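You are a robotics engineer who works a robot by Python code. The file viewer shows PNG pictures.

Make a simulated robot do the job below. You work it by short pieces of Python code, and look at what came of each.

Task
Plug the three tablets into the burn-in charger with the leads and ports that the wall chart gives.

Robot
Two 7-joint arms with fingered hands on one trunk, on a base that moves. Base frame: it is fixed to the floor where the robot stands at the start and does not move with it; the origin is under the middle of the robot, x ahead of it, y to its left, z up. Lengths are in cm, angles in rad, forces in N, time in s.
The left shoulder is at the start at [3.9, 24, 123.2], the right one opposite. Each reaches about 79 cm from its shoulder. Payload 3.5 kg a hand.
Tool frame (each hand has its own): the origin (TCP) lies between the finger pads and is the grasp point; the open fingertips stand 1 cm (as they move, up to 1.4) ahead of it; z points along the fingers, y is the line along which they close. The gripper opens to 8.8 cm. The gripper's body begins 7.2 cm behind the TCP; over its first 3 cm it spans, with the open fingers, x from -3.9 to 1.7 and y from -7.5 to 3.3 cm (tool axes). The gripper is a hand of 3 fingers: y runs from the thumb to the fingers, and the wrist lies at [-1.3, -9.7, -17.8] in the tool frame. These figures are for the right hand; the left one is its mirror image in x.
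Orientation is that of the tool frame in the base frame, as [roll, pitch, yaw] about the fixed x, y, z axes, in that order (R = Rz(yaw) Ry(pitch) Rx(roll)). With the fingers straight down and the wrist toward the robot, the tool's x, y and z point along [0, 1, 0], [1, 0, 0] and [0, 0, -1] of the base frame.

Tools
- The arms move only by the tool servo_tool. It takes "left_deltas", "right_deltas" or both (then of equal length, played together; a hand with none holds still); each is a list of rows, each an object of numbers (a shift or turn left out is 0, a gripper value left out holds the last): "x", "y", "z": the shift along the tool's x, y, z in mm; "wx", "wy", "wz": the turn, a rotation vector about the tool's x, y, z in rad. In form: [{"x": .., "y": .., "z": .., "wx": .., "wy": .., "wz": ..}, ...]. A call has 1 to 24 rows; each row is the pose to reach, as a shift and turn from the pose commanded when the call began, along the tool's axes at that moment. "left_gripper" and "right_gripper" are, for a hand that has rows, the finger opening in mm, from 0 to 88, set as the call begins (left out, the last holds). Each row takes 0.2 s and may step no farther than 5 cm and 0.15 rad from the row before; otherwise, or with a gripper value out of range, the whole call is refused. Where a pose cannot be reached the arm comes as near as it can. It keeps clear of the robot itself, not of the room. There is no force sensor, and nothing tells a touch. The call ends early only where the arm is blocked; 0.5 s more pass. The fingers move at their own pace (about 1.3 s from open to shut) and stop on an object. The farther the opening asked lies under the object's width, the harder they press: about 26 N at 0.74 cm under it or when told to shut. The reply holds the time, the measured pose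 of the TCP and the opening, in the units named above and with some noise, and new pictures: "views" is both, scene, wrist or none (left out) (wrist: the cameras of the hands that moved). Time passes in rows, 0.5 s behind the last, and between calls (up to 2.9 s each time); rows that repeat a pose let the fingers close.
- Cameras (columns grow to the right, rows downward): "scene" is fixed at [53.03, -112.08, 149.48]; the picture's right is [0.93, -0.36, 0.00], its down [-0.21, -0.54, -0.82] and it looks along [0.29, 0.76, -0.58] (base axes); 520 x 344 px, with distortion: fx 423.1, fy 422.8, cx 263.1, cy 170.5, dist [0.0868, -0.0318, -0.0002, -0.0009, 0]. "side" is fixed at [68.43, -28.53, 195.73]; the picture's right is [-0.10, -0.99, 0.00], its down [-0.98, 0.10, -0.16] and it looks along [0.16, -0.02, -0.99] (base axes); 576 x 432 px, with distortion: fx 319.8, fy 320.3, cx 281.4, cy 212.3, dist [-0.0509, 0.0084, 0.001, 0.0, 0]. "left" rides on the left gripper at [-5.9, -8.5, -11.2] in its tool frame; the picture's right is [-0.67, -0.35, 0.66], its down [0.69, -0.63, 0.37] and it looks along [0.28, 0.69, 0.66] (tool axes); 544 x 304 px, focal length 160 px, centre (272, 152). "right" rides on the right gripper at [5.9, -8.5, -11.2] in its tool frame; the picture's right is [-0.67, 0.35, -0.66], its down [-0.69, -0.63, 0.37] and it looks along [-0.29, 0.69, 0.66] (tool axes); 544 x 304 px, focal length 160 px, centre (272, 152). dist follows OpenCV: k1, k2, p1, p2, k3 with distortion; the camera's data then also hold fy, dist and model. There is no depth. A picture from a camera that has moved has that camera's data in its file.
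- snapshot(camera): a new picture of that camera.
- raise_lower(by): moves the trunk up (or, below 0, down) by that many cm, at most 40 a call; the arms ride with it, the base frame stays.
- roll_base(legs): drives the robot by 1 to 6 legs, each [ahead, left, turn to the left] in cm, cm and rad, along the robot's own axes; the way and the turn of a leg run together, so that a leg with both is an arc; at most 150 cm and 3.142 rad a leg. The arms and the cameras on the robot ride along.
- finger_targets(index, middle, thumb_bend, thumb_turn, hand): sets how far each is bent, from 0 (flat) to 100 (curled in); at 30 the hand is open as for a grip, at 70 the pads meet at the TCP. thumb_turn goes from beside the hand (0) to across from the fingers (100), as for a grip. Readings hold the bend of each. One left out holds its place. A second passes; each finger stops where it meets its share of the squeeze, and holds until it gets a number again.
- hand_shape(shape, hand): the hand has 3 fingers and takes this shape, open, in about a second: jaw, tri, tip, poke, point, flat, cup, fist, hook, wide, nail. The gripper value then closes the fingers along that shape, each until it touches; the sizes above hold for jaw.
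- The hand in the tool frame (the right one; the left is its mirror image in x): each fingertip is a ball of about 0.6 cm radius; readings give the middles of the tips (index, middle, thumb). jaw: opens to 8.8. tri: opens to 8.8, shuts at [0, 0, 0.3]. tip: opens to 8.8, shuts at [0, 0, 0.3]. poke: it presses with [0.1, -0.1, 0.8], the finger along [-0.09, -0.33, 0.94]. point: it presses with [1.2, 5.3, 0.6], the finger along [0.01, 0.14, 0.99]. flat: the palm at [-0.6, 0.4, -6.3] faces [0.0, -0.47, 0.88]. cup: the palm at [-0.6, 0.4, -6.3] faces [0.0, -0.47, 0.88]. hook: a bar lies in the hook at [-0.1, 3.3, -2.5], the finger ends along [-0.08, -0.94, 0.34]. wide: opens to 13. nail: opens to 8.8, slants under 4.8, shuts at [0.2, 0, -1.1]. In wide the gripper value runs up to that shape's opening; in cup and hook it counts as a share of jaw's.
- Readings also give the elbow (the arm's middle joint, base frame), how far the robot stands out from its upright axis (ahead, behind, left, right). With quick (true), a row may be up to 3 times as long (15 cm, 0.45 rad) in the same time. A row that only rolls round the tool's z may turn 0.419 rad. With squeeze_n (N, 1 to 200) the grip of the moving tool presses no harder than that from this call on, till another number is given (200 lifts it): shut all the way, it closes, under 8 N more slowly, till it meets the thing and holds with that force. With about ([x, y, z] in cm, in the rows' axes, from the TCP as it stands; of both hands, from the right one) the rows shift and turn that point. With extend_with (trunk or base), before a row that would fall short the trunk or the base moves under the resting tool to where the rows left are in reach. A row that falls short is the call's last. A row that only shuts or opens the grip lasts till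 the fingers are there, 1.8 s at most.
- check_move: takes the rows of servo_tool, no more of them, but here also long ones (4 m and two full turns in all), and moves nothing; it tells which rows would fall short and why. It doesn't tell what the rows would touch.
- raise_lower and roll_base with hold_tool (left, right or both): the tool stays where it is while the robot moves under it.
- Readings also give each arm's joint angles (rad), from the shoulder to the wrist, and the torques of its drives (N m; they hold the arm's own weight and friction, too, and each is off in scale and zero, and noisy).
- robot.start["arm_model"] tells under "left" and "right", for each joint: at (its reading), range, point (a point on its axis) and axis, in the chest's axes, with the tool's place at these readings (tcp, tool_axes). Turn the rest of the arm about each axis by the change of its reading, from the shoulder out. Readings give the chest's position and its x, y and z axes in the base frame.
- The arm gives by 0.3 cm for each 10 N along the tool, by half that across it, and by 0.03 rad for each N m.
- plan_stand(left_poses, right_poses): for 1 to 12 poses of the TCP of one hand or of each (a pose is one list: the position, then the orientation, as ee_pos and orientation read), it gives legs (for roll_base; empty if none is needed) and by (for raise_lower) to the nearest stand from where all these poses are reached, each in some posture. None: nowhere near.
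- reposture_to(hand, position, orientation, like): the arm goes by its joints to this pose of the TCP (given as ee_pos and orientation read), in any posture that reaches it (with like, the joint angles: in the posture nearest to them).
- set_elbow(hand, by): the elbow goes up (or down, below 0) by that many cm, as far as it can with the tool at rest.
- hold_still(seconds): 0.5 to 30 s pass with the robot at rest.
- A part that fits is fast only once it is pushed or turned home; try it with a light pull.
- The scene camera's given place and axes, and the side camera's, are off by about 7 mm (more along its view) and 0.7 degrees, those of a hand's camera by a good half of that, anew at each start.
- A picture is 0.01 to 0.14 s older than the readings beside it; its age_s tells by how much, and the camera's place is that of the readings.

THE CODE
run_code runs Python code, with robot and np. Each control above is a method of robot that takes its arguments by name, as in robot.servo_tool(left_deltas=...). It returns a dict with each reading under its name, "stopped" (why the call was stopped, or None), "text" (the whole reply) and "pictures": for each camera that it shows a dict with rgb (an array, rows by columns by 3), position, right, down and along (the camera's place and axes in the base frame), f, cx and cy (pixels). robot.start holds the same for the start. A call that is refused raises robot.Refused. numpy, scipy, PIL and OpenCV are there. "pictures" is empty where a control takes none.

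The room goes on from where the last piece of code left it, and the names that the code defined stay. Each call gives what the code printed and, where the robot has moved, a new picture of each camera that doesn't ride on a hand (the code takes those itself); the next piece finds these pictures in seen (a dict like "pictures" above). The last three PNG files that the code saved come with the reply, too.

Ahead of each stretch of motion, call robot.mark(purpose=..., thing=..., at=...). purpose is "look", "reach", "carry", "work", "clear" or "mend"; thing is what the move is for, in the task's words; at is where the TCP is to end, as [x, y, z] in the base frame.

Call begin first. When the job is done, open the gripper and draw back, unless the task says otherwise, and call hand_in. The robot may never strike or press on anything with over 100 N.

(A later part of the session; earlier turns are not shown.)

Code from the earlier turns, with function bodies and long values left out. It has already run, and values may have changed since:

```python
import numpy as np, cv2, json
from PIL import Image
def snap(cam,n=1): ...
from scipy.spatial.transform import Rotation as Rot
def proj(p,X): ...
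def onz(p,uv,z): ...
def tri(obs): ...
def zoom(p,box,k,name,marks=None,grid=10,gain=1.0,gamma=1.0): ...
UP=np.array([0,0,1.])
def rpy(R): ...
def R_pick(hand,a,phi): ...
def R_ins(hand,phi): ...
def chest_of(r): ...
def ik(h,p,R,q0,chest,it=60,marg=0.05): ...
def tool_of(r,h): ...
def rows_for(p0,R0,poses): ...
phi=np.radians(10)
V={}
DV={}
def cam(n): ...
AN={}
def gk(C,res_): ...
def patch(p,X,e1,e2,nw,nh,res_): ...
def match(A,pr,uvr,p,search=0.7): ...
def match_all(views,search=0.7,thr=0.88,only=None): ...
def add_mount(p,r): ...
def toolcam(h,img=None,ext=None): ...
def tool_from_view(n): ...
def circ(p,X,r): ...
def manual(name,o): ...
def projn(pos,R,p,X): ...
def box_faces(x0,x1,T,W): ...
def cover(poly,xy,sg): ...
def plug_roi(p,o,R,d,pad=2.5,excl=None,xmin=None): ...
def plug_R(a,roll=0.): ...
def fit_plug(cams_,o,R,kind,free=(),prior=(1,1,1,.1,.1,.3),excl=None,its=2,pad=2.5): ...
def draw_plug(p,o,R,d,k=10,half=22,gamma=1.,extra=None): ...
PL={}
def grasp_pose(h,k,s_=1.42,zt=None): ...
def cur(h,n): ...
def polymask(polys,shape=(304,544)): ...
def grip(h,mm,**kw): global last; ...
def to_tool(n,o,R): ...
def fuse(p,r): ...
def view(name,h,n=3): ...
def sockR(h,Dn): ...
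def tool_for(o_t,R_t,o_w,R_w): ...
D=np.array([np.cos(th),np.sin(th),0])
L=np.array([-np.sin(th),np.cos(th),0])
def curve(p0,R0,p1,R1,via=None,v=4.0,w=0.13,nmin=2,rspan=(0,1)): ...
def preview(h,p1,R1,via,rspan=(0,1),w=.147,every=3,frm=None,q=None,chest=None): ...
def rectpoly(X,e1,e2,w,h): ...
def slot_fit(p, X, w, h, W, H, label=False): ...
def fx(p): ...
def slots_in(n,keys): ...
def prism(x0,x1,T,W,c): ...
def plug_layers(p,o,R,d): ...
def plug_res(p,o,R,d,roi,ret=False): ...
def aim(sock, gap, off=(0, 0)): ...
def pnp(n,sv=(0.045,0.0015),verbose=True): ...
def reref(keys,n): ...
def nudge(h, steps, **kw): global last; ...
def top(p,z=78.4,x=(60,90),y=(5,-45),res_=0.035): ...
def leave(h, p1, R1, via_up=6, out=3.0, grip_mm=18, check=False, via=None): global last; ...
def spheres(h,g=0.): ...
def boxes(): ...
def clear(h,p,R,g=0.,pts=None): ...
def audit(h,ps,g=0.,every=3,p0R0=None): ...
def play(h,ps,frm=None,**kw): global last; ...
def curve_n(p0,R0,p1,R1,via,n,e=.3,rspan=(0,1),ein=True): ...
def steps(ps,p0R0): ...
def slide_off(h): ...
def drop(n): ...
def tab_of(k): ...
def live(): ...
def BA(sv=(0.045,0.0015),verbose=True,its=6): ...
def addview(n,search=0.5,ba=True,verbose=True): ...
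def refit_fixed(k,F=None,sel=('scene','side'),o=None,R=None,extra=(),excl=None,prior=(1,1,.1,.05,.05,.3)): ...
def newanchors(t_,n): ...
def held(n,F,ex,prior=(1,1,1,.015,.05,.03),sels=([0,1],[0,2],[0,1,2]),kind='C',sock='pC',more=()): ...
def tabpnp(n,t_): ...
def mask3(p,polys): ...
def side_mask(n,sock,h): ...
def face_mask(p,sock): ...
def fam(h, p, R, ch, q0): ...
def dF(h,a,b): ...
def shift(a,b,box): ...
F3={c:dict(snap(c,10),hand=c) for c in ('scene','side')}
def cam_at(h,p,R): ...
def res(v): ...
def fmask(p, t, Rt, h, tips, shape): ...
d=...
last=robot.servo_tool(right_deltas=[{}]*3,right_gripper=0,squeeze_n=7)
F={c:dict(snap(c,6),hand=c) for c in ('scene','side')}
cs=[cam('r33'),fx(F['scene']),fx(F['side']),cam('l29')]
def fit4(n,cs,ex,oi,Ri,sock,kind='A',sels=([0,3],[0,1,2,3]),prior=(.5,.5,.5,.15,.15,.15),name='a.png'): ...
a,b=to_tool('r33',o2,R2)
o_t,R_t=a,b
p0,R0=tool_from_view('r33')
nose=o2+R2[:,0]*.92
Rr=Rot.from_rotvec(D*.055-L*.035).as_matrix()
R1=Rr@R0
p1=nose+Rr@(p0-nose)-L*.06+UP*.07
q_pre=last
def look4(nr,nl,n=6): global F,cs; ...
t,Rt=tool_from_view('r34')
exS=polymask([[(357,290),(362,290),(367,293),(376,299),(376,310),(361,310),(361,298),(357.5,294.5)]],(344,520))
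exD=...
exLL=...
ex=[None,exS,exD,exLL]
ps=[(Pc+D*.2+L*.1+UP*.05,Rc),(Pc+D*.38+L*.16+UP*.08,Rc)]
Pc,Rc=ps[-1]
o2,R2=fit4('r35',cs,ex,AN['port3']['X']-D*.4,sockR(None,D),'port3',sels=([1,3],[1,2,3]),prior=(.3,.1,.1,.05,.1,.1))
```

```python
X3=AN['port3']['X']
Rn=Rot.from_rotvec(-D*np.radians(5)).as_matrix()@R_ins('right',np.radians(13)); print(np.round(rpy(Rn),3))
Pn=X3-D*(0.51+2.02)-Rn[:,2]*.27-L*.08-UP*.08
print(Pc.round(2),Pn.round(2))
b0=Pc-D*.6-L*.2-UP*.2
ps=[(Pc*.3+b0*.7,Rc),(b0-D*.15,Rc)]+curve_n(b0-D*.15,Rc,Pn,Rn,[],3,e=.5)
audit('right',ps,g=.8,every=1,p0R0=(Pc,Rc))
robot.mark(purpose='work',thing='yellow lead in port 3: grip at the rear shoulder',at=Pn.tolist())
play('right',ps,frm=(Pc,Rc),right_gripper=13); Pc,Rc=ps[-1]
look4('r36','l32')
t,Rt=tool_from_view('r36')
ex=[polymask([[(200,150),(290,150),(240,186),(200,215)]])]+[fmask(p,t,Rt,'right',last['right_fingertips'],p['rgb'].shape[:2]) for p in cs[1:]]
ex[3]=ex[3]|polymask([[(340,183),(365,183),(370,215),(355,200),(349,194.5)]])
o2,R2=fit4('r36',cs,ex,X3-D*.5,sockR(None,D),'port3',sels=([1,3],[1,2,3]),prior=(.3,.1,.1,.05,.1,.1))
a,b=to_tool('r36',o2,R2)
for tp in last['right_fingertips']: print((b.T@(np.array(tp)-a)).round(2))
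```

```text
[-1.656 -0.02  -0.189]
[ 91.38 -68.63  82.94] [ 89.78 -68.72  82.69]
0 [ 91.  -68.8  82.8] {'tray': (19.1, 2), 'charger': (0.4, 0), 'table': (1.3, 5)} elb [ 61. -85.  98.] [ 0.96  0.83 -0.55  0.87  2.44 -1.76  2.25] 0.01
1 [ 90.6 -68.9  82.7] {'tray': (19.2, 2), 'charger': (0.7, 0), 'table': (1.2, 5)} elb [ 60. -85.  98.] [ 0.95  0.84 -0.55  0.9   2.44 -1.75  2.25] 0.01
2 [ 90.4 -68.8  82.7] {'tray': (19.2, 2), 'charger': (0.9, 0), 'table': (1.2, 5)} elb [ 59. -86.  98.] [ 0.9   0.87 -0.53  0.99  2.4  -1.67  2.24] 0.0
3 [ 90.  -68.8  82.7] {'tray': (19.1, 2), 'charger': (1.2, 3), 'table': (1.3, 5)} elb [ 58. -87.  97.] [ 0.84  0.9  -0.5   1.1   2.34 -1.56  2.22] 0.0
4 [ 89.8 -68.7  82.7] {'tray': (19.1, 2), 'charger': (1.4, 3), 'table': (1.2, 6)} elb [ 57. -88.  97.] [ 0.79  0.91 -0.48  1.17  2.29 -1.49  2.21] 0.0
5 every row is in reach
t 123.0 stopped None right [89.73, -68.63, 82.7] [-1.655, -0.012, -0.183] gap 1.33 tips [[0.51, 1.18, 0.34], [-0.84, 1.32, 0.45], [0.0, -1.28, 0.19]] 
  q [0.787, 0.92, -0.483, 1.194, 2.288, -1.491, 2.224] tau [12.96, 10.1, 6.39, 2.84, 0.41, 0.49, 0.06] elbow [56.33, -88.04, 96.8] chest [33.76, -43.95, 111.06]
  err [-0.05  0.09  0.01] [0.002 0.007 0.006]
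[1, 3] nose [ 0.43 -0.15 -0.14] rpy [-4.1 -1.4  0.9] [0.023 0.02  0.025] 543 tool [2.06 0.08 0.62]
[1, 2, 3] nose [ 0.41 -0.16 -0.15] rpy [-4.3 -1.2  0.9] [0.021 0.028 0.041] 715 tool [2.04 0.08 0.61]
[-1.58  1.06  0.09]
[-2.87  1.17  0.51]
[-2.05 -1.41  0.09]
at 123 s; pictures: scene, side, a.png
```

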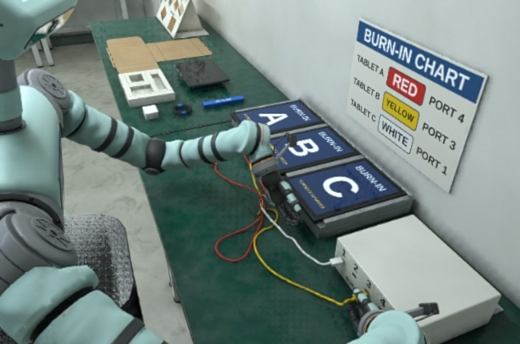

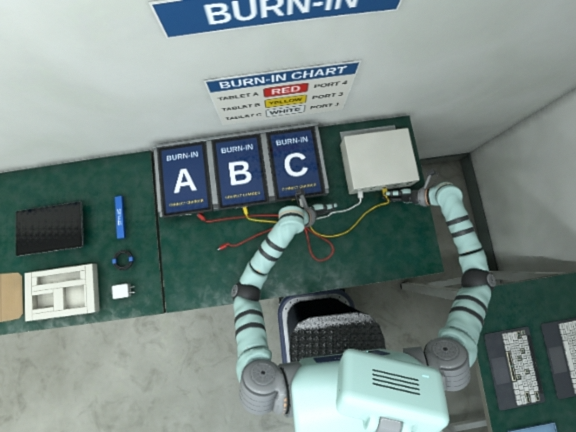

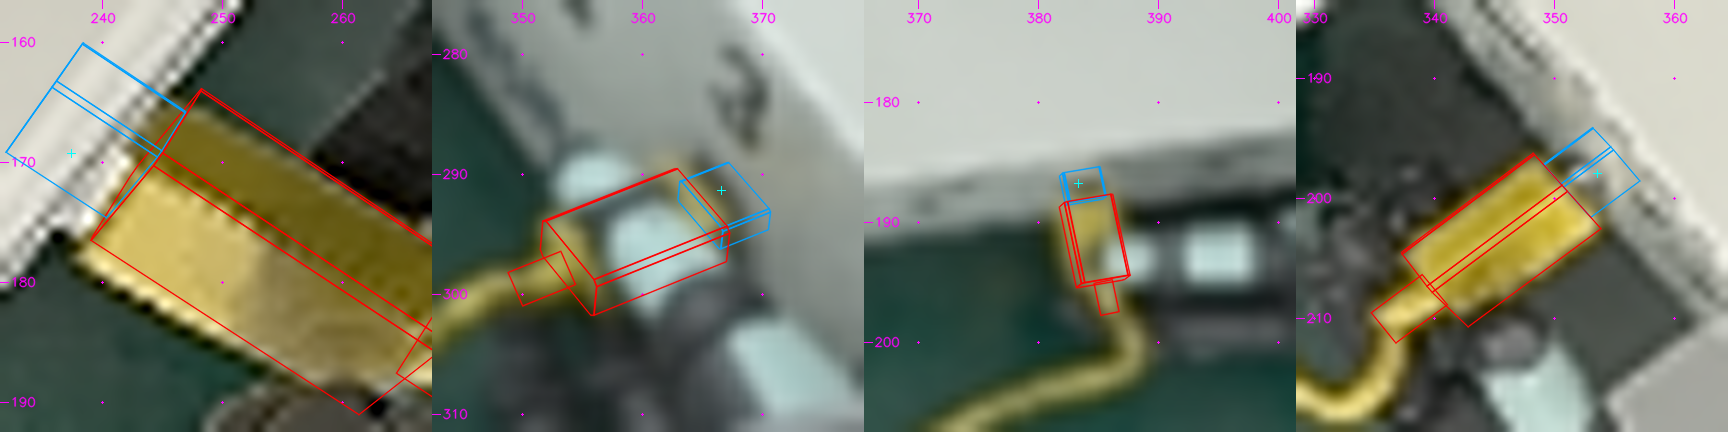

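```python
robot.mark(purpose='work',thing='yellow lead into port 3',at=(tool_of(last,'right')[0]+D*.5).tolist())
c_=-L*.1
nudge('right',[c_]*4,right_gripper=0)
q_pre=last
c_=L*.2+UP*.1
nudge('right',[c_*.5+D*.25,c_*.8+D*.65,c_+D*1.05,c_+D*1.3])
look4('r37','l33')
t,Rt=tool_from_view('r37')
ex=[polymask([[(200,150),(290,150),(240,186),(200,215)]])]+[fmask(p,t,Rt,'right',last['right_fingertips'],p['rgb'].shape[:2]) for p in cs[1:]]
ex[3]=ex[3]|polymask([[(340,183),(365,183),(370,215),(357,199),(351,193.5)]])
o2,R2=fit4('r37',cs,ex,X3-D*.1,sockR(None,D),'port3',sels=([1,3],[1,2,3]),prior=(.3,.1,.1,.05,.1,.1))
```

```text
t 124.2 stopped None right [89.46, -68.91, 82.47] [-1.657, -0.011, -0.184] gap 0.13 tips [[0.54, 0.57, 0.4], [-0.7, 0.49, 0.31], [0.11, -0.77, 0.14]] 
  q [0.785, 0.922, -0.483, 1.194, 2.292, -1.494, 2.222] tau [14.93, 10.61, 7.25, 2.51, 0.57, 1.29, 0.15] elbow [56.48, -87.86, 96.72] chest [33.78, -43.86, 110.92]
  moved ahead -0.28 left -0.27 up -0.23
  dF ahead 4.3 left -0.1 up 1.2 [ 1.97  0.51  0.86 -0.33  0.16  0.8   0.09]
  fk moved ahead -0.07 left 0.00 up -0.16
t 125.4 stopped None right [90.19, -68.6, 82.59] [-1.663, -0.006, -0.177] gap 0.05 tips [[0.54, 0.57, 0.4], [-0.63, 0.59, 0.33], [0.09, -0.74, 0.26]] 
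  q [0.826, 0.895, -0.499, 1.131, 2.295, -1.52, 2.215] tau [23.16, 11.46, 12.22, 0.58, 0.59, 4.54, 0.54] elbow [57.22, -87.19, 96.83] chest [33.43, -43.79, 110.96]
  moved ahead 0.74 left 0.28 up 0.12
  dF ahead 20.5 left -0.4 up 2.6 [ 8.23  0.85  4.97 -1.93  0.02  3.25  0.39]
  fk moved ahead 0.63 left 0.33 up 0.02
[1, 3] nose [ 0.89  0.24 -0.  ] rpy [-2.7 -0.8  2.2] [0.015 0.023 0.036] 474 tool [ 1.98 -0.14  0.79]
[1, 2, 3] nose [0.86 0.17 0.04] rpy [-1.5 -1.7  1.6] [0.019 0.023 0.034] 645 tool [ 1.96 -0.16  0.72]
at 125 s; pictures: scene, side, a.png
```

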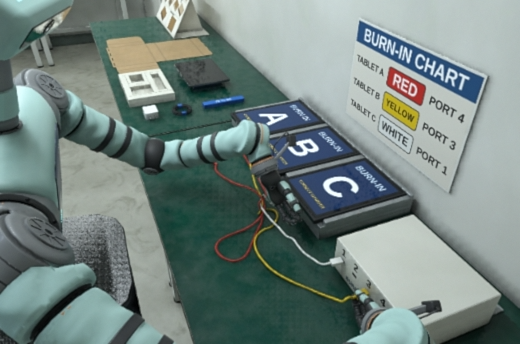

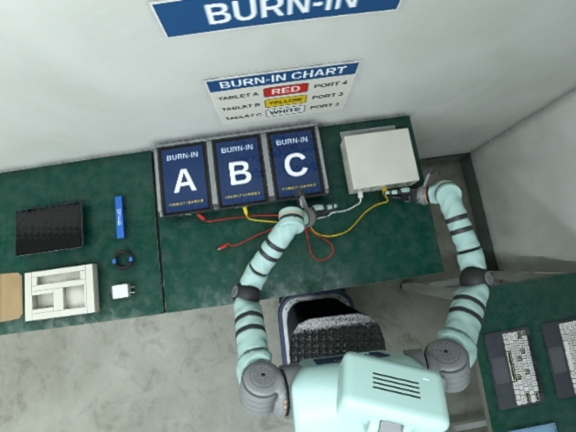

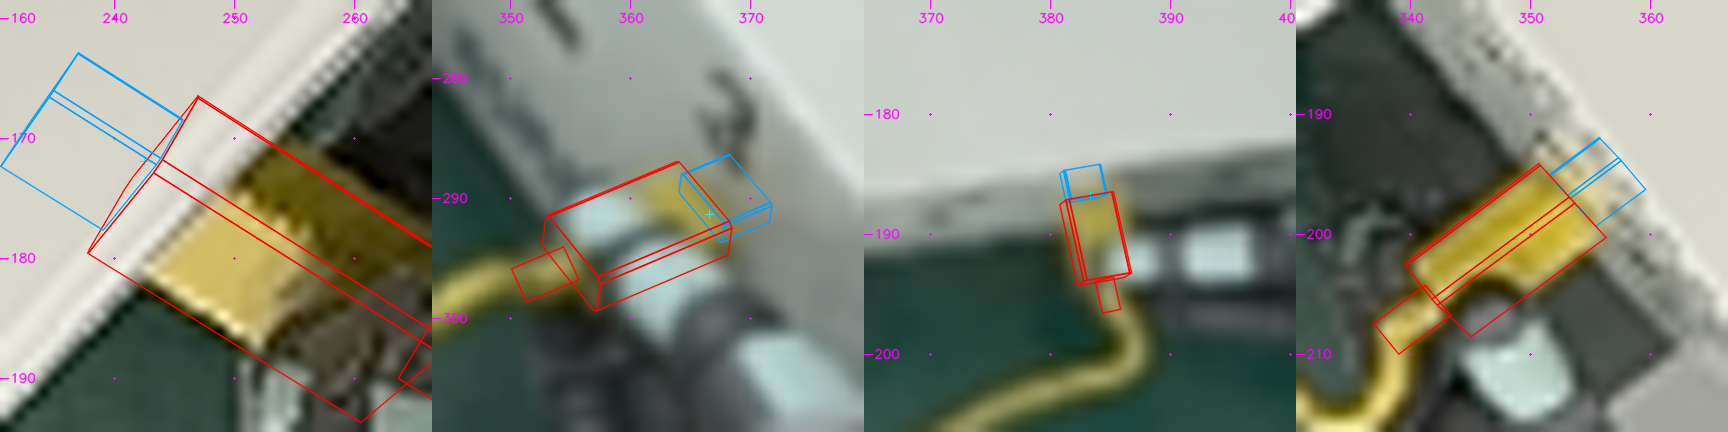

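```python
q_push=last
nudge('right',[-D*.35-L*.03,-D*.7-L*.06,-D*.95-L*.06,-D*1.08-L*.06])
print('vs closed',dF('right',q_pre,last))
look4('r38','l34')
t,Rt=tool_from_view('r38')
ex=[polymask([[(200,150),(290,150),(240,186),(200,215)]])]+[fmask(p,t,Rt,'right',last['right_fingertips'],p['rgb'].shape[:2]) for p in cs[1:]]
ex[3]=ex[3]|polymask([[(340,183),(365,183),(370,215),(357,199),(351,193.5)]])
o2,R2=fit4('r38',cs,ex,X3-D*.1,sockR(None,D),'port3',sels=([1,3],[1,2,3]),prior=(.3,.1,.1,.05,.1,.1))
Image.fromarray(np.hstack([zoom(cam(n),(332,184,364,216),20,None,gamma=.9,grid=10) for n in ('l32','l33','l34')])).save('b.png')
```

```text
t 126.5 stopped None right [89.99, -68.57, 82.61] [-1.657, -0.009, -0.186] gap 0.11 tips [[0.54, 0.57, 0.4], [-0.52, 0.6, 0.27], [0.2, -0.79, 0.2]] 
  q [0.796, 0.918, -0.489, 1.189, 2.29, -1.492, 2.229] tau [15.12, 9.88, 6.87, 2.92, 0.8, 0.33, -0.08] elbow [56.65, -87.88, 96.75] chest [34.02, -43.95, 110.98]
  moved ahead -0.20 left 0.04 up 0.02
  dF ahead -25.9 left 0.9 up -1.3 [-8.04 -1.58 -5.35  2.34  0.21 -4.21 -0.62]
  fk moved ahead -0.14 left -0.16 up 0.13
vs closed [-5.5  0.6  1.5]
[1, 3] nose [ 0.9   0.2  -0.01] rpy [-2.1 -0.1  2.1] [0.02  0.026 0.03 ] 504 tool [ 2.21 -0.15  0.94]
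[1, 2, 3] nose [ 0.89  0.17 -0.03] rpy [-2.8  0.2  2.3] [0.018 0.03  0.052] 656 tool [ 2.21 -0.12  0.91]
at 127 s; pictures: scene, side, a.png, b.png
```

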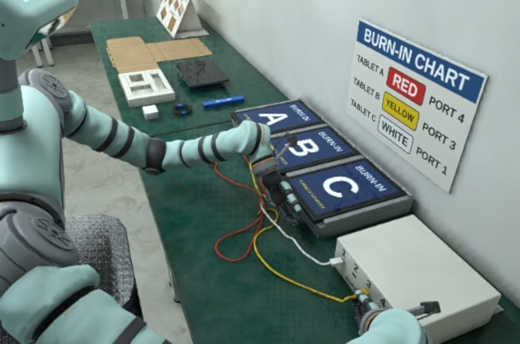

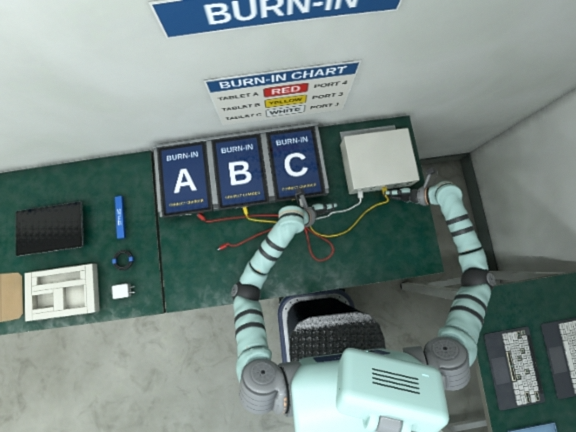

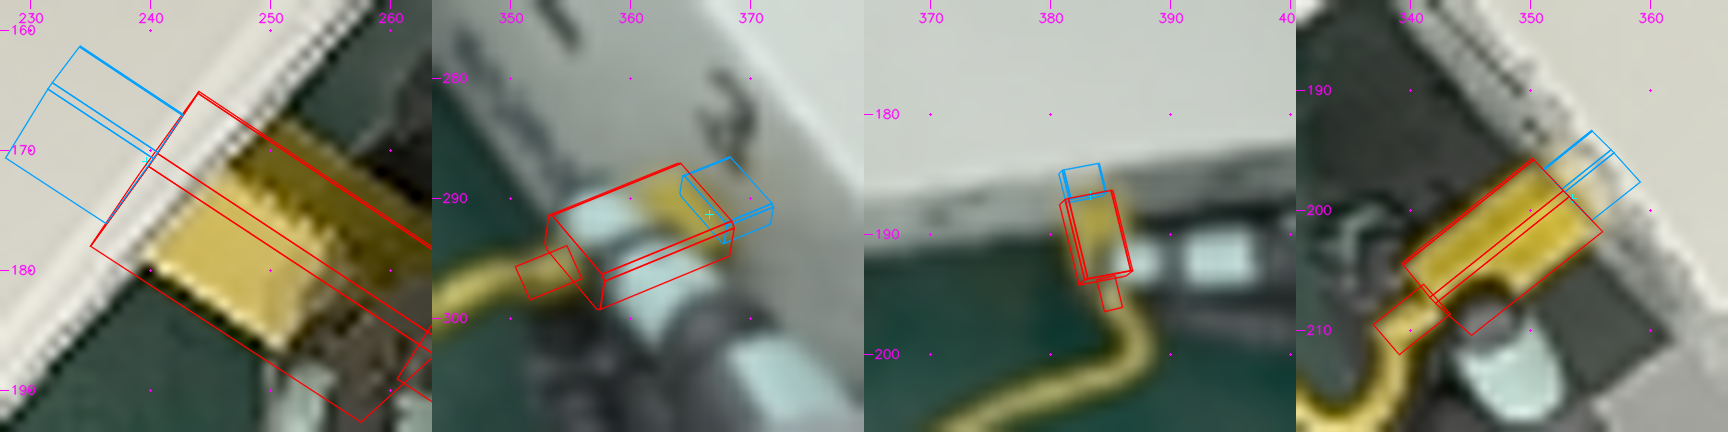

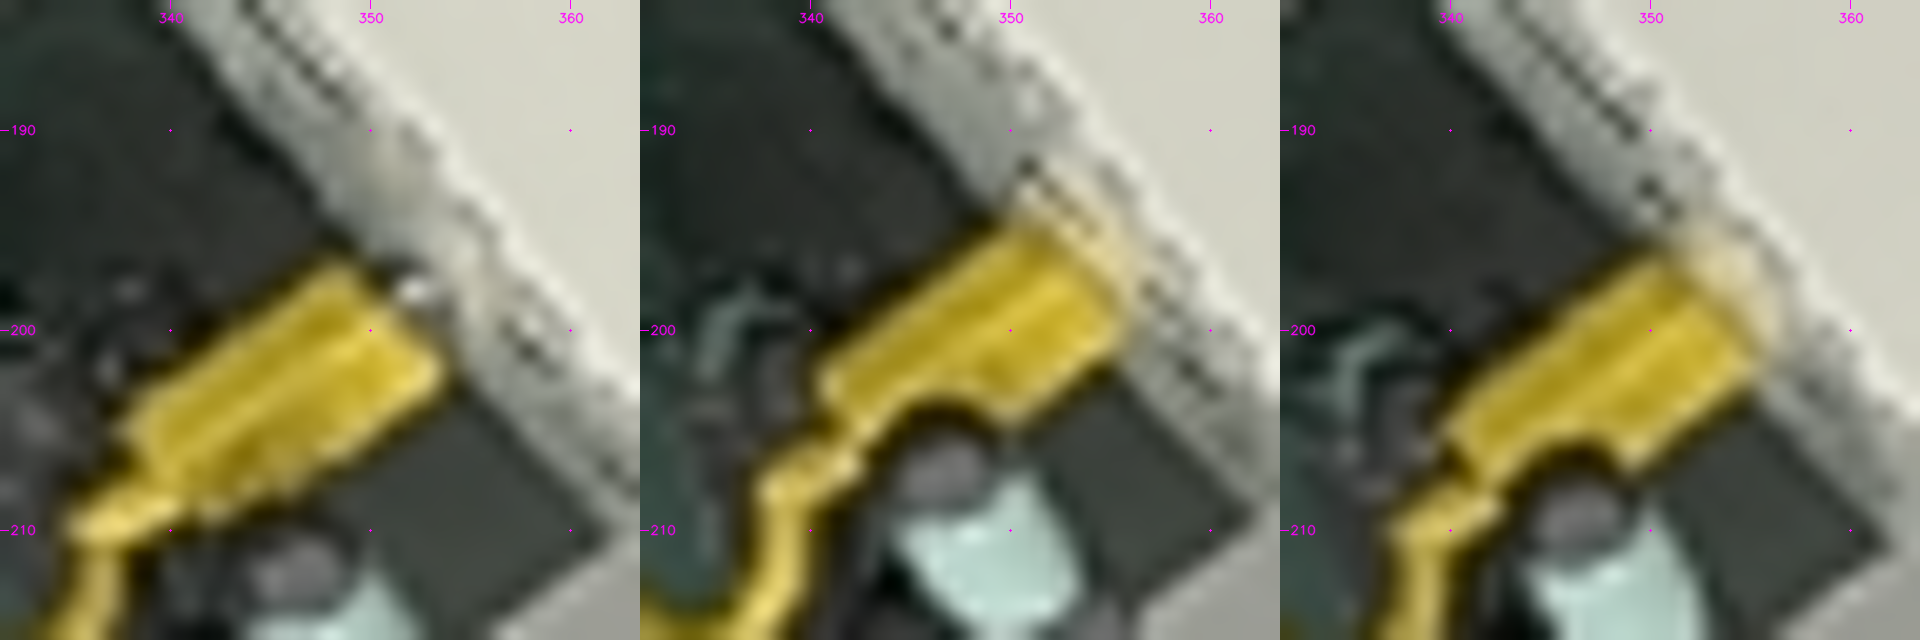

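```python
F={c:dict(snap(c,14),hand=c) for c in ('scene','side')}
sc,sdv=fx(F['scene']),fx(F['side'])
Image.fromarray(np.vstack([np.hstack([zoom(sc,(226,126,258,158),16,None,gamma=.7,grid=10),zoom(sdv,(185,200,217,232),16,None,gamma=.7,grid=10)]),np.hstack([zoom(sc,(198,146,230,178),16,None,gamma=.7,grid=10),zoom(sdv,(208,230,240,262),16,None,gamma=.7,grid=10)])])).save('a.png')
zoom(sdv,(175,185,415,285),6,'b.png',gamma=.7,grid=20)
zoom(cam('r30'),(115,175,170,215),18,'c.png',gamma=.7,grid=10)
```

```text
at 127 s; pictures: a.png, b.png, c.png
```

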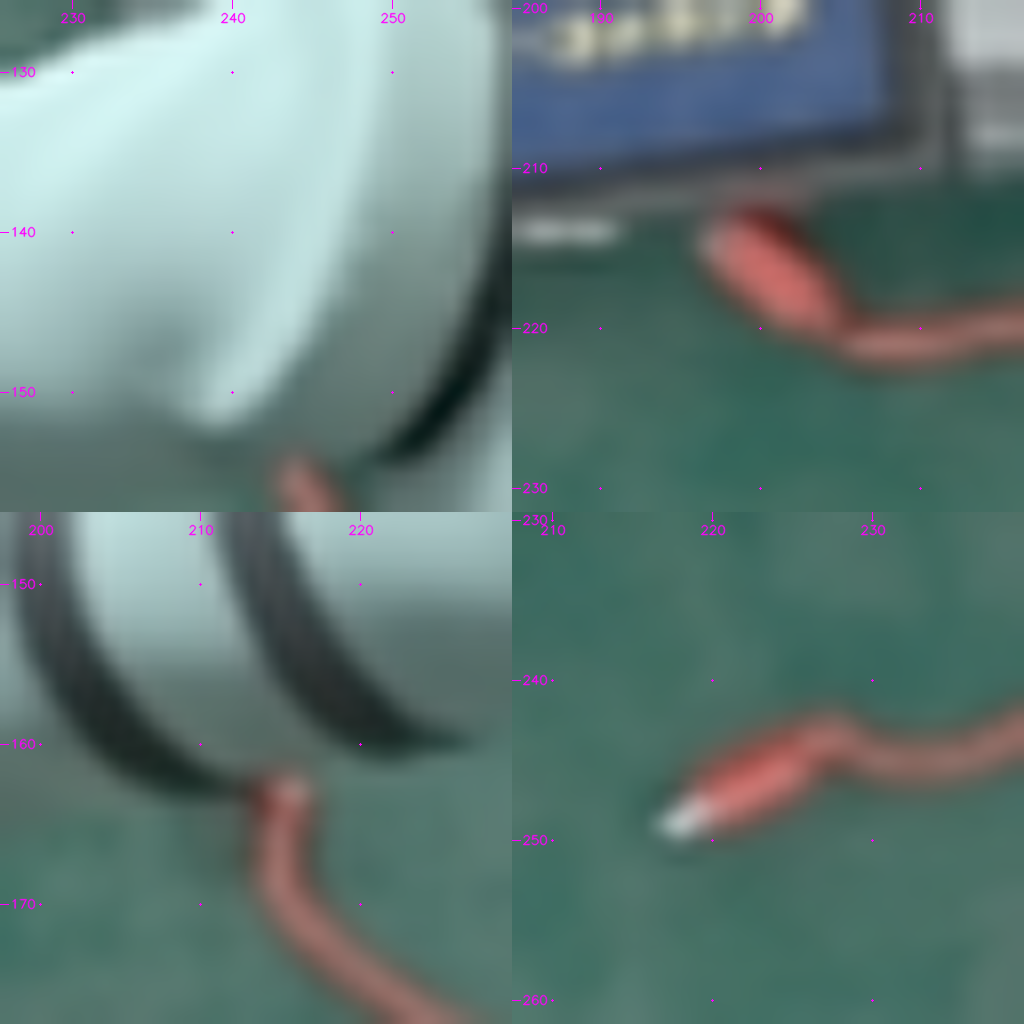

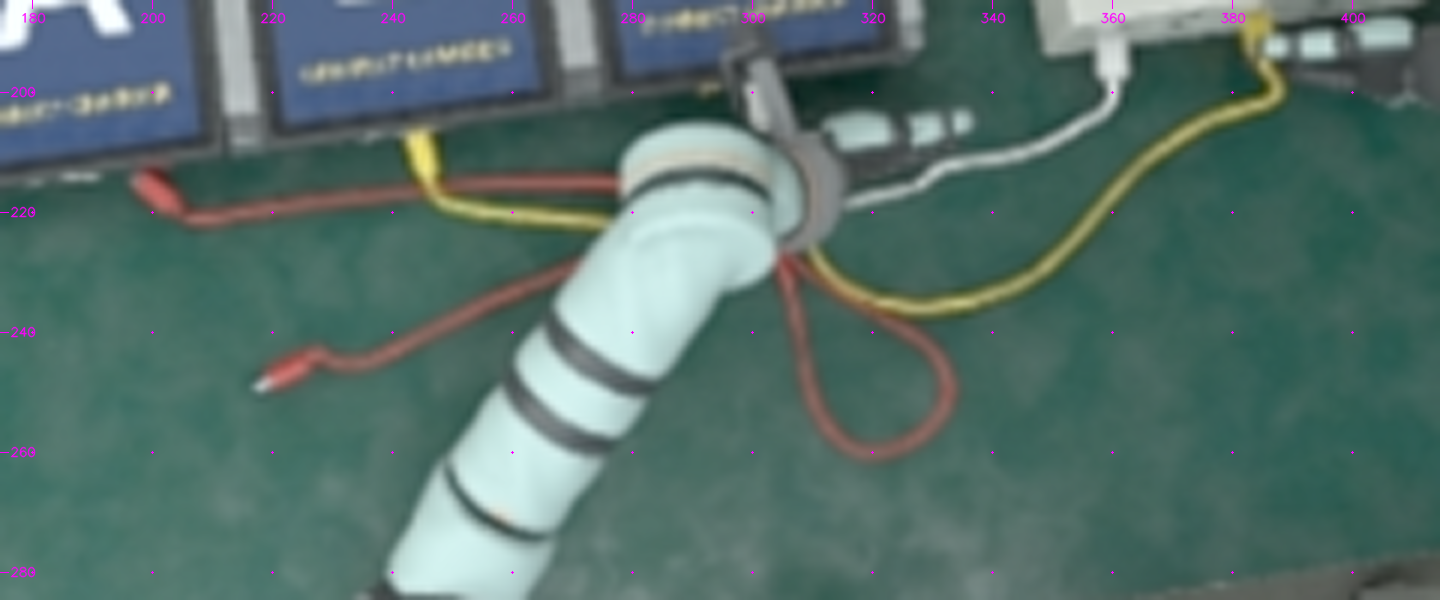

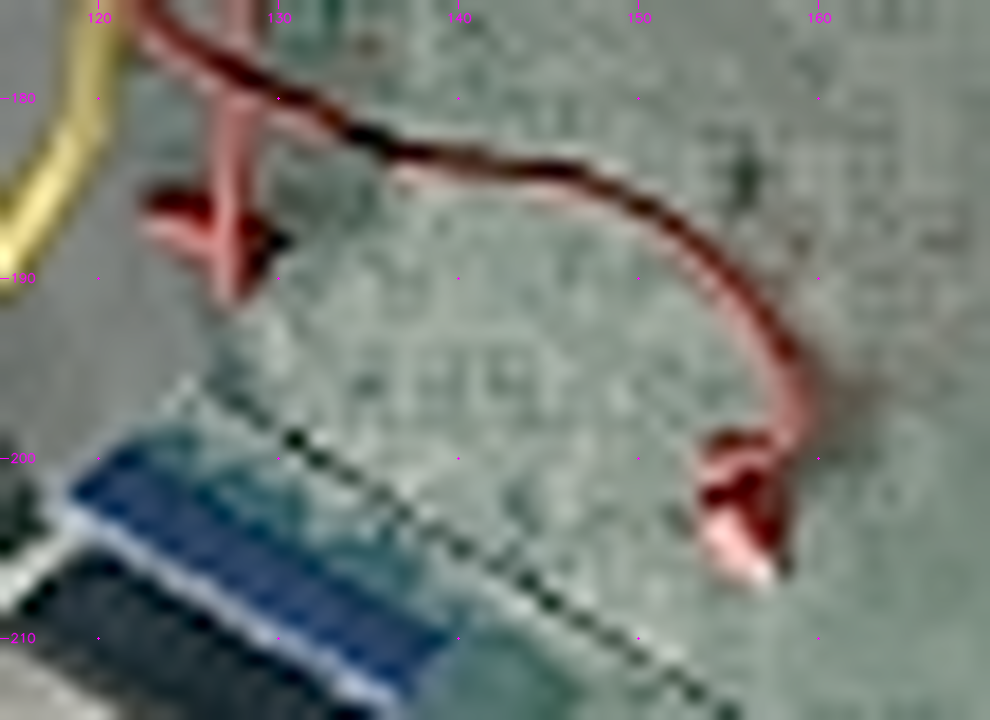

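```python
sc3=fx(F3['scene'])
Image.fromarray(np.hstack([zoom(sc3,(226,128,258,160),18,None,gamma=.7,grid=10),zoom(sc3,(198,146,230,178),18,None,gamma=.7,grid=10)])).save('a.png')
XC=tri([(sc3,(241.5,143.3)),(sdv,(200.5,216.5))])[0]; XA=tri([(sc3,(211,159.5)),(sdv,(222.7,246))])[0]; print(XC,XA)
ims=[]
for key,X,a in (('rC',XC,[.7,.7,0]),('rA',XA,[-.4,.9,0])):
    best=None
    for r_ in (0,np.pi/2,.7,-.7):
        Ri=plug_R(a,r_); oi=X+Ri[:,0]*1.26; oi[2]=78.6
        o2,R2,d,sd,c=fit_plug([sc3,sdv,cam('r30')],oi,Ri,key[1],prior=(1,1,.3,.3,.3,.3),its=3)
        print(key,r_,o2.round(2),np.degrees(rpy(R2)).round(0),round(c))
        if best is None or c<best[0]: best=(c,o2,R2,d)
    PL[key]=best[1:]; ims.append(np.hstack([draw_plug(p,*best[1:],14,14,gamma=.7) for p in (sc3,sdv,cam('r30'))]))
Image.fromarray(np.vstack(ims)).save('b.png')
c=AN['pB']['X']; print('face at y=0',c+L*17.3)
```

```text
[89.33 -0.36 78.32] [77.31 -7.98 79.62]
rC 0 [90.15  0.52 78.21] [-5. -3. 42.] 263
rC 1.5707963267948966 [90.04  0.45 78.34] [106.   0.  44.] 257
rC 0.7 [90.18  0.65 78.5 ] [55. -0. 46.] 248
rC -0.7 [90.04  0.48 78.35] [-68.   1.  44.] 257
rA 0 [77.   -6.8  78.96] [-26.  -1. 112.] 318
rA 1.5707963267948966 [76.84 -6.76 78.98] [102. -18. 116.] 544
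rA 0.7 [77.   -6.8  78.96] [-26.  -1. 112.] 323
rA -0.7 [76.9  -7.09 79.21] [-68.  -6. 111.] 462
face at y=0 [8.98436917e+01 4.40225520e-02 8.27447421e+01]
at 127 s; pictures: a.png, b.png
```

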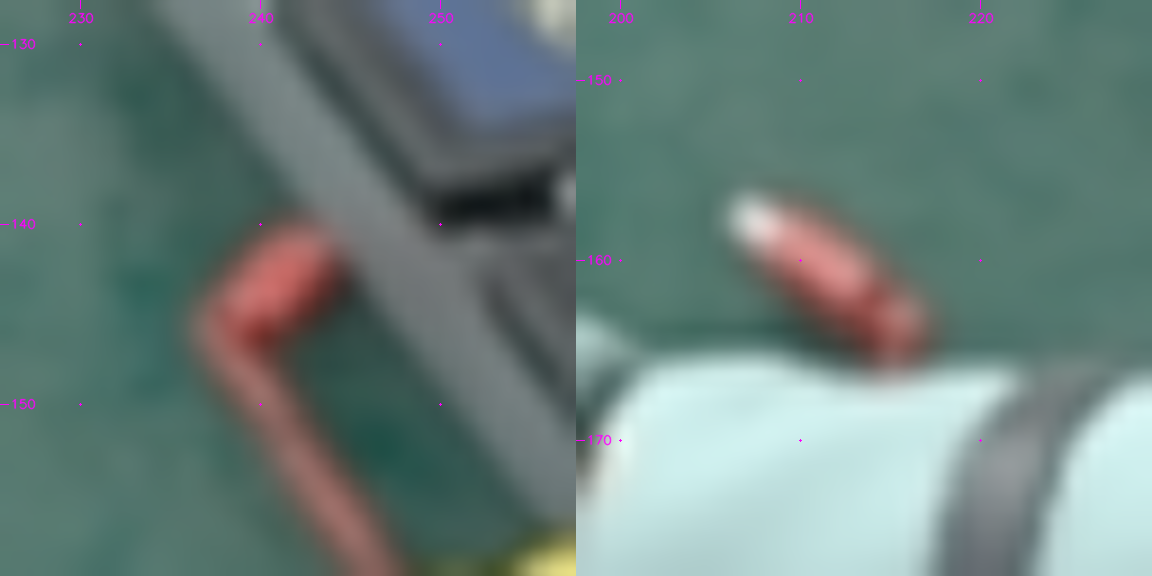

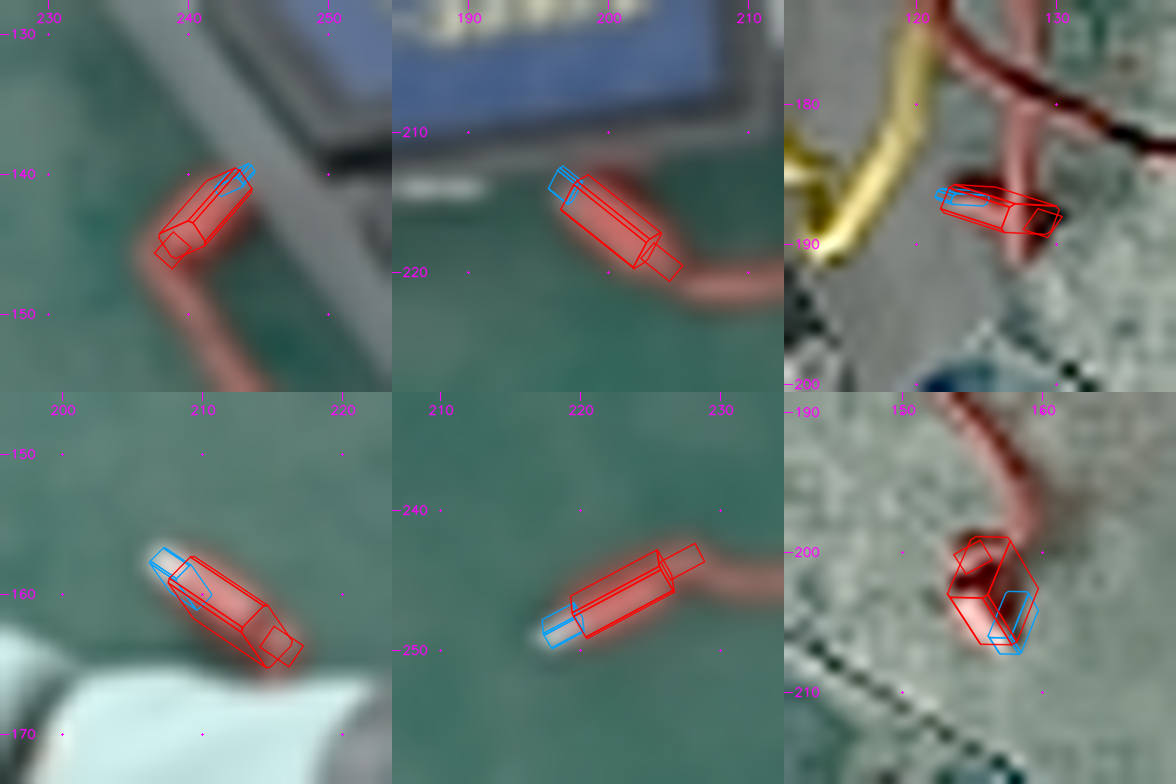

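```python
def redness(p):
    im=p['rgb'].astype(float); return im[...,0]-.5*(im[...,1]+im[...,2])
def trace(p,pts,fn=redness,n=40,w=2.5):
    from scipy.ndimage import map_coordinates,gaussian_filter
    S=gaussian_filter(fn(p),.6); pts=np.array(pts,float); s_=np.r_[0,np.cumsum(np.linalg.norm(np.diff(pts,axis=0),axis=1))]
    u=np.linspace(0,s_[-1],n); Q=np.stack([np.interp(u,s_,pts[:,i]) for i in (0,1)],1); T=np.gradient(Q,axis=0); T/=np.linalg.norm(T,axis=1)[:,None]; N=T[:,::-1]*[1,-1]
    k=np.linspace(-w,w,21); out=[]
    for q,nn in zip(Q,N):
        v=map_coordinates(S,(q[1]+k*nn[1],q[0]+k*nn[0]),order=1); v=np.clip(v-(v.max()+v.min())/2,0,None); out.append(q+nn*(v@k)/max(v.sum(),1e-6))
    return np.array(out)
def lift(pa,A,pb,B):
    out=[]
    for a_ in A:
        zs=np.arange(77.5,84,.05); X=np.array([onz(pa,a_,z) for z in zs]); uv=proj(pb,X)
        seg0,seg1=B[:-1],B[1:]; dd=seg1-seg0
        tt=np.clip(((uv[:,None]-seg0)*dd).sum(2)/(dd*dd).sum(1),0,1); dist=np.linalg.norm(uv[:,None]-(seg0+tt[...,None]*dd),axis=2).min(1)
        i=dist.argmin(); out.append(np.r_[X[i],dist[i]])
    return np.array(out)
A=trace(sdv,[(205,220.5),(208,221),(215,220.3),(230,218),(242,216.5),(255,215.3),(275,215)],n=18)
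B=trace(sc3,[(237,145.5),(238.5,149),(243,156),(248,162)],n=12)
B2=trace(cam('r30'),[(127.5,191),(127.5,183),(127.5,176),(127.5,170)],n=12,w=2)
print(lift(sdv,A,sc3,B).round(2)); print(lift(sdv,A,cam('r30'),B2).round(2))
print(tri([(sc3,(237.2,145.6)),(sdv,(205.2,220.4)),(cam('r30'),(127.5,190.3))]))
```

```text
[[ 8.779e+01 -2.150e+00  7.910e+01  3.000e-02]
 [ 8.700e+01 -3.840e+00  8.020e+01  8.200e-01]
 [ 8.714e+01 -5.240e+00  7.970e+01  1.000e-02]
 [ 8.725e+01 -6.710e+00  7.945e+01  1.000e-02]
 [ 8.739e+01 -8.160e+00  7.910e+01  1.000e-02]
 [ 8.750e+01 -9.660e+00  7.895e+01  1.000e-02]
 [ 8.749e+01 -1.119e+01  7.895e+01  1.000e-02]
 [ 8.742e+01 -1.280e+01  7.950e+01  1.300e-01]
 [ 8.721e+01 -1.446e+01  8.065e+01  1.280e+00]
 [ 8.709e+01 -1.609e+01  8.180e+01  2.720e+00]
 [ 8.725e+01 -1.768e+01  8.290e+01  5.140e+00]
 [ 8.641e+01 -1.925e+01  8.395e+01  4.160e+00]
 [ 8.664e+01 -2.071e+01  8.395e+01  7.010e+00]
 [ 8.660e+01 -2.217e+01  8.395e+01  9.750e+00]
 [ 8.649e+01 -2.363e+01  8.395e+01  1.264e+01]
 [ 8.634e+01 -2.509e+01  8.395e+01  1.567e+01]
 [ 8.619e+01 -2.654e+01  8.395e+01  1.885e+01]
 [ 8.599e+01 -2.799e+01  8.395e+01  2.208e+01]]
[[ 8.774e+01 -2.220e+00  7.940e+01  5.000e-02]
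 [ 8.708e+01 -3.740e+00  7.975e+01  4.400e-01]
 [ 8.713e+01 -5.260e+00  7.980e+01  7.000e-02]
 [ 8.719e+01 -6.780e+00  7.980e+01  6.000e-02]
 [ 8.732e+01 -8.240e+00  7.955e+01  5.000e-02]
 [ 8.747e+01 -9.690e+00  7.915e+01  0.000e+00]
 [ 8.750e+01 -1.119e+01  7.890e+01  6.000e-02]
 [ 8.752e+01 -1.271e+01  7.890e+01  3.000e-02]
 [ 8.748e+01 -1.426e+01  7.905e+01  9.000e-02]
 [ 8.762e+01 -1.573e+01  7.855e+01  3.000e-02]
 [ 8.807e+01 -1.722e+01  7.805e+01  1.000e-02]
 [ 8.727e+01 -1.881e+01  7.870e+01  4.000e-02]
 [ 8.752e+01 -2.033e+01  7.860e+01  1.200e+00]
 [ 8.743e+01 -2.188e+01  7.890e+01  2.950e+00]
 [ 8.726e+01 -2.342e+01  7.920e+01  4.440e+00]
 [ 8.706e+01 -2.495e+01  7.950e+01  5.850e+00]
 [ 8.684e+01 -2.647e+01  7.985e+01  7.290e+00]
 [ 8.660e+01 -2.797e+01  8.015e+01  8.650e+00]]
(array([87.5 , -2.32, 79.26]), array([ 0.6, -0.7,  0.3, -0.1,  0.8,  0.2]))
at 127 s; pictures: none, as the robot has not moved
```

```python
def tiltR(tl,yaw=0.):
    # fingers down, thumb toward the robot, fingers leaning forward by tl
    return Rot.from_rotvec(UP*yaw).as_matrix()@Rot.from_rotvec([0,-tl,0]).as_matrix()@np.array([[0,1,0],[1,0,0],[0,0,-1.]]).T
Rcab=tiltR(np.radians(30),0.03); print(Rcab[:,2].round(2),Rcab[:,1].round(2))
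Pcab=np.array([87.15,-5.6,79.75])-Rcab[:,2]*.25
print(clear('left',Pcab,Rcab,1.6))
ch0=chest_of(last); by0=last['robot x, y, heading'][1]; print(last['robot x, y, heading'])
qL=np.array([0.717,0.791,-0.85,2.248,0.92,-1.766,1.761]); qR=np.array([0.717,0.791,-0.85,2.248,0.92,-1.766,1.761]); qRi=np.array(last['right_joint angles'])
for n in ('r13','r14','r16','r17','r22','r23'): print(n,V[n]['rd']['right_ee_pos'],V[n]['rd']['right_joint angles'],V[n]['rd']['right_elbow'],V[n]['rd']['robot x, y, heading'])
RA=R_ins('right',np.radians(13)); RA=Rot.from_rotvec(-D*np.radians(5)).as_matrix()@RA
for by in (-6,0,6):
    ch=(ch0[0]+[-.5,by-by0,0],ch0[1]); print('base y',by)
    for nm,h,P_,R_,q0 in (('cab','left',Pcab,Rcab,qL),('pull','left',np.array([81,4.4,81]),Rcab,qL),('stop','right',np.array([84,-31,81.5]),tiltR(.3),qR),('pickC','right',np.array([82,8,79.1]),R_pick('right',[0,1,0],phi),qR),('pickC2','right',np.array([82,8,79.1]),R_pick('right',[.6,.8,0],phi),qR),('preA','right',AN['pA']['X']-D*6,RA,qRi),('insA','right',AN['pA']['X']-D*1.4,RA,qRi),('pickA','right',np.array([77.7,-8.5,79.1]),R_pick('right',[-.37,.93,0],phi),qR)):
        q,e,er,pts=ik(h,P_,R_,q0,ch,it=150); print('  ',nm,q.round(2),pts[3].round(0),round(e+20*er,2))
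```

```text
[ 0.5   0.01 -0.87] [0.87 0.03 0.5 ]
{'tray': (0.6, 4), 'charger': (45.1, 15), 'table': (0.4, 2)}
[30.74, -43.8, -0.001]
r13 [80.79, -1.82, 81.28] [0.969, 0.775, -0.916, 1.95, 1.019, -1.482, 1.583] [58.79, -33.53, 96.29] [29.38, 5.67, -0.001]
r14 [80.97, -1.66, 79.14] [0.941, 0.759, -0.937, 1.904, 0.962, -1.396, 1.501] [58.57, -33.3, 95.25] [29.38, 5.67, -0.001]
r16 [82.23, 2.54, 84.07] [0.792, 0.688, -0.639, 1.618, 1.868, -1.176, 2.618] [56.04, -32.75, 91.97] [29.38, 5.67, -0.001]
r17 [87.21, 2.63, 82.56] [0.937, 0.618, -0.684, 1.372, 1.909, -1.25, 2.606] [59.43, -30.18, 93.66] [29.38, 5.67, -0.001]
r22 [64.02, -12.32, 81.95] [0.188, 0.909, -0.218, 2.416, 1.463, -1.503, 0.613] [40.07, -41.11, 91.33] [29.38, 5.66, -0.001]
r23 [63.94, -12.11, 79.11] [0.134, 0.843, -0.241, 2.363, 1.384, -1.459, 0.511] [38.44, -40.18, 89.24] [29.38, 5.67, -0.001]
base y -6
   cab [ 0.94  0.37 -1.09  1.69  0.18 -1.68  1.92] [61. 22. 90.] 0.0
   pull [ 0.71  0.67 -1.01  2.11  0.17 -1.72  1.88] [55. 32. 90.] 0.0
   stop [ 0.6   1.08 -0.7   2.09  0.57 -1.27  1.54] [ 51. -54.  97.] 0.01
   pickC [ 1.15  0.05 -1.    1.36  0.77 -1.7   1.89] [ 63. -23.  94.] 0.0
   pickC2 [ 1.17 -0.22 -0.87  1.06  0.72 -2.16  2.56] [ 60. -16.  94.] 0.01
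   preA [ 1.    0.46 -0.88  1.52  1.5  -1.03  2.95] [ 62. -37.  93.] 0.01
   insA [ 1.08  0.39 -0.85  1.28  1.63 -1.04  2.77] [ 64. -34.  94.] 0.0
   pickA [ 0.89  0.65 -0.93  1.98  0.96 -1.46  1.4 ] [ 60. -43.  93.] 0.0
base y 0
   cab [ 1.03  0.21 -1.15  1.51  0.2  -1.72  1.99] [62. 23. 91.] 0.01
   pull [ 0.8   0.5  -1.09  2.    0.2  -1.85  1.94] [57. 33. 89.] 0.0
   stop [ 0.51  1.24 -0.63  2.05  0.57 -1.04  1.45] [ 48. -51. 100.] 0.0
   pickC [ 1.05  0.22 -0.97  1.58  0.8  -1.75  1.87] [ 63. -23.  92.] 0.0
   pickC2 [ 1.02 -0.06 -0.85  1.36  0.76 -2.3   2.56] [ 60. -15.  91.] 0.01
   preA [ 0.92  0.61 -0.83  1.61  1.61 -1.06  2.87] [ 61. -35.  93.] 0.0
   insA [ 1.    0.53 -0.8   1.38  1.72 -1.09  2.71] [ 63. -33.  94.] 0.01
   pickA [ 0.82  0.83 -0.87  2.05  1.01 -1.35  1.3 ] [ 57. -42.  94.] 0.0
base y 6
   cab [ 1.14  0.03 -1.19  1.28  0.22 -1.71  2.05] [62. 23. 93.] 0.0
   pull [ 0.89  0.32 -1.15  1.85  0.22 -1.93  2.01] [59. 33. 89.] 0.0
   stop [ 0.42  1.36 -0.57  1.96  0.59 -0.8   1.35] [ 46. -46. 103.] 0.0
   pickC [ 0.97  0.38 -0.92  1.75  0.84 -1.75  1.82] [ 62. -23.  91.] 0.0
   pickC2 [ 0.92  0.09 -0.81  1.58  0.81 -2.36  2.53] [ 59. -15.  89.] 0.0
   preA [ 0.84  0.73 -0.75  1.66  1.73 -1.09  2.75] [ 58. -33.  93.] 0.0
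   insA [ 0.93  0.65 -0.74  1.43  1.83 -1.14  2.62] [ 61. -30.  94.] 0.0
   pickA [ 0.74  1.01 -0.82  2.08  1.06 -1.19  1.16] [ 54. -40.  97.] 0.0
at 127 s; pictures: none, as the robot has not moved
```

```python
pr0,Rr0=tool_of(last,'right'); pl0,Rl0=tool_of(last,'left')
psr=[(pr0,Rr0),(pr0-L*.15,Rr0),(pr0-L*1.2-D*.1,Rr0),(pr0-L*2.5-D*.5+UP*.3,Rr0),(pr0-L*3.3-D*1.3+UP*1.6,Rr0)]
Rpr=R_pick('right',[0,1,0],phi); Ppr=np.array([78,-73,90.])
psr+=curve_n(psr[-1][0],Rr0,Ppr,Rpr,[psr[-1][0]+np.array([-3,-1,5])],17,e=.25,rspan=(0.02,1))
Ppl=np.array([83.2,-49.4,87.6])
psl=[(pl0,Rl0)]*3+curve_n(pl0,Rl0,Ppl,Rcab,[pl0+np.array([-.5,0,3]),Ppl+np.array([0,0,2])],19,e=.3)
print(steps(psr,(pr0,Rr0)),steps(psl,(pl0,Rl0)))
audit('right',psr,g=1.5,every=3); audit('left',psl,g=1.5,every=3)
print(robot.check_move(left_deltas=rows_for(pl0,Rl0,psl),right_deltas=rows_for(pr0,Rr0,psr))['text'])
```

```text
(np.float64(1.72), 0.141) (np.float64(0.34), 0.144)
2 [ 89.9 -69.8  82.6] {'tray': (20.1, 2), 'charger': (1.3, 3), 'table': (0.9, 6)} elb [ 57. -88.  97.] [ 0.8   0.92 -0.48  1.14  2.31 -1.52  2.2 ] 0.02
5 [ 88.5 -72.   84.7] {'tray': (22.6, 2), 'charger': (2.7, 3), 'table': (3.0, 6)} elb [ 56. -90.  98.] [ 0.77  1.   -0.45  1.21  2.35 -1.56  2.19] 0.01
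8 [ 87.3 -72.3  86.1] {'tray': (23.1, 2), 'charger': (2.7, 7), 'table': (4.9, 6)} elb [ 55. -91. 100.] [ 0.78  1.05 -0.44  1.33  2.23 -1.6   2.05] 0.0
11 [ 85.6 -72.6  87.5] {'tray': (23.9, 2), 'charger': (3.4, 5), 'table': (7.0, 4)} elb [ 54. -92. 101.] [ 0.76  1.12 -0.42  1.51  2.07 -1.6   1.89] 0.0
14 [ 83.5 -72.8  88.7] {'tray': (24.7, 0), 'charger': (5.4, 5), 'table': (8.8, 1)} elb [ 53. -93. 102.] [ 0.7   1.18 -0.36  1.74  1.87 -1.58  1.71] 0.0
17 [ 81.1 -72.9  89.5] {'tray': (25.6, 0), 'charger': (8.3, 5), 'table': (9.9, 1)} elb [ 50. -94. 102.] [ 0.6   1.23 -0.29  1.97  1.67 -1.53  1.54] 0.0
20 [ 78.7 -73.   89.9] {'tray': (26.3, 3), 'charger': (11.2, 6), 'table': (10.7, 1)} elb [ 48. -95. 102.] [ 0.47  1.27 -0.2   2.16  1.47 -1.46  1.36] 0.0
21 [ 78. -73.  90.] {'tray': (26.5, 3), 'charger': (12.0, 6), 'table': (10.9, 1)} elb [ 47. -96. 102.] [ 0.42  1.28 -0.18  2.22  1.41 -1.44  1.31] 0.0
22 every row is in reach
2 [ 86.6 -48.2  87.6] {'tray': (3.7, 5), 'charger': (8.6, 0), 'table': (4.1, 16)} elb [ 59. -20.  88.] [ 0.82  0.12 -0.24  1.57  1.41 -1.82  2.95] 0.02
5 [ 86.3 -48.3  88.6] {'tray': (4.2, 5), 'charger': (8.7, 0), 'table': (5.9, 16)} elb [ 61. -20.  89.] [ 0.9   0.17 -0.33  1.61  1.37 -1.94  2.91] 0.0
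8 [ 85.7 -48.4  89.3] {'tray': (5.5, 3), 'charger': (9.0, 0), 'table': (7.8, 16)} elb [ 62. -20.  91.] [ 0.99  0.2  -0.45  1.65  1.3  -2.06  2.84] 0.0
11 [ 84.9 -48.7  89.5] {'tray': (6.7, 3), 'charger': (9.2, 0), 'table': (9.3, 16)} elb [ 64. -20.  93.] [ 1.06  0.22 -0.61  1.71  1.19 -2.17  2.73] 0.0
14 [ 84.  -49.1  89.2] {'tray': (7.6, 0), 'charger': (9.3, 0), 'table': (9.9, 1)} elb [ 65. -20.  94.] [ 1.12  0.24 -0.81  1.76  1.03 -2.22  2.59] 0.0
17 [ 83.5 -49.3  88.6] {'tray': (7.8, 0), 'charger': (9.3, 0), 'table': (9.4, 2)} elb [ 66. -20.  95.] [ 1.18  0.27 -1.02  1.8   0.86 -2.2   2.45] 0.0
20 [ 83.2 -49.4  87.8] {'tray': (7.8, 1), 'charger': (9.1, 3), 'table': (8.4, 2)} elb [ 66. -20.  97.] [ 1.25  0.31 -1.22  1.81  0.72 -2.17  2.34] 0.0
21 [ 83.2 -49.4  87.6] {'tray': (7.7, 1), 'charger': (9.0, 3), 'table': (8.1, 2)} elb [ 67. -20.  98.] [ 1.27  0.31 -1.28  1.81  0.67 -2.15  2.31] 0.0
22 every row is in reach
every row is in reach
left fingertips at the last pose, as now bent (base frame): [[84.7, -49.7, 88.2], [84.6, -48.3, 88.2], [81.7, -49.3, 86.7]]
right fingertips at the last pose, as now bent (base frame): [[78.5, -72.5, 89.8], [78.5, -73.5, 89.7], [77.1, -73.0, 89.9]]
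at 127 s; pictures: scene, side
```

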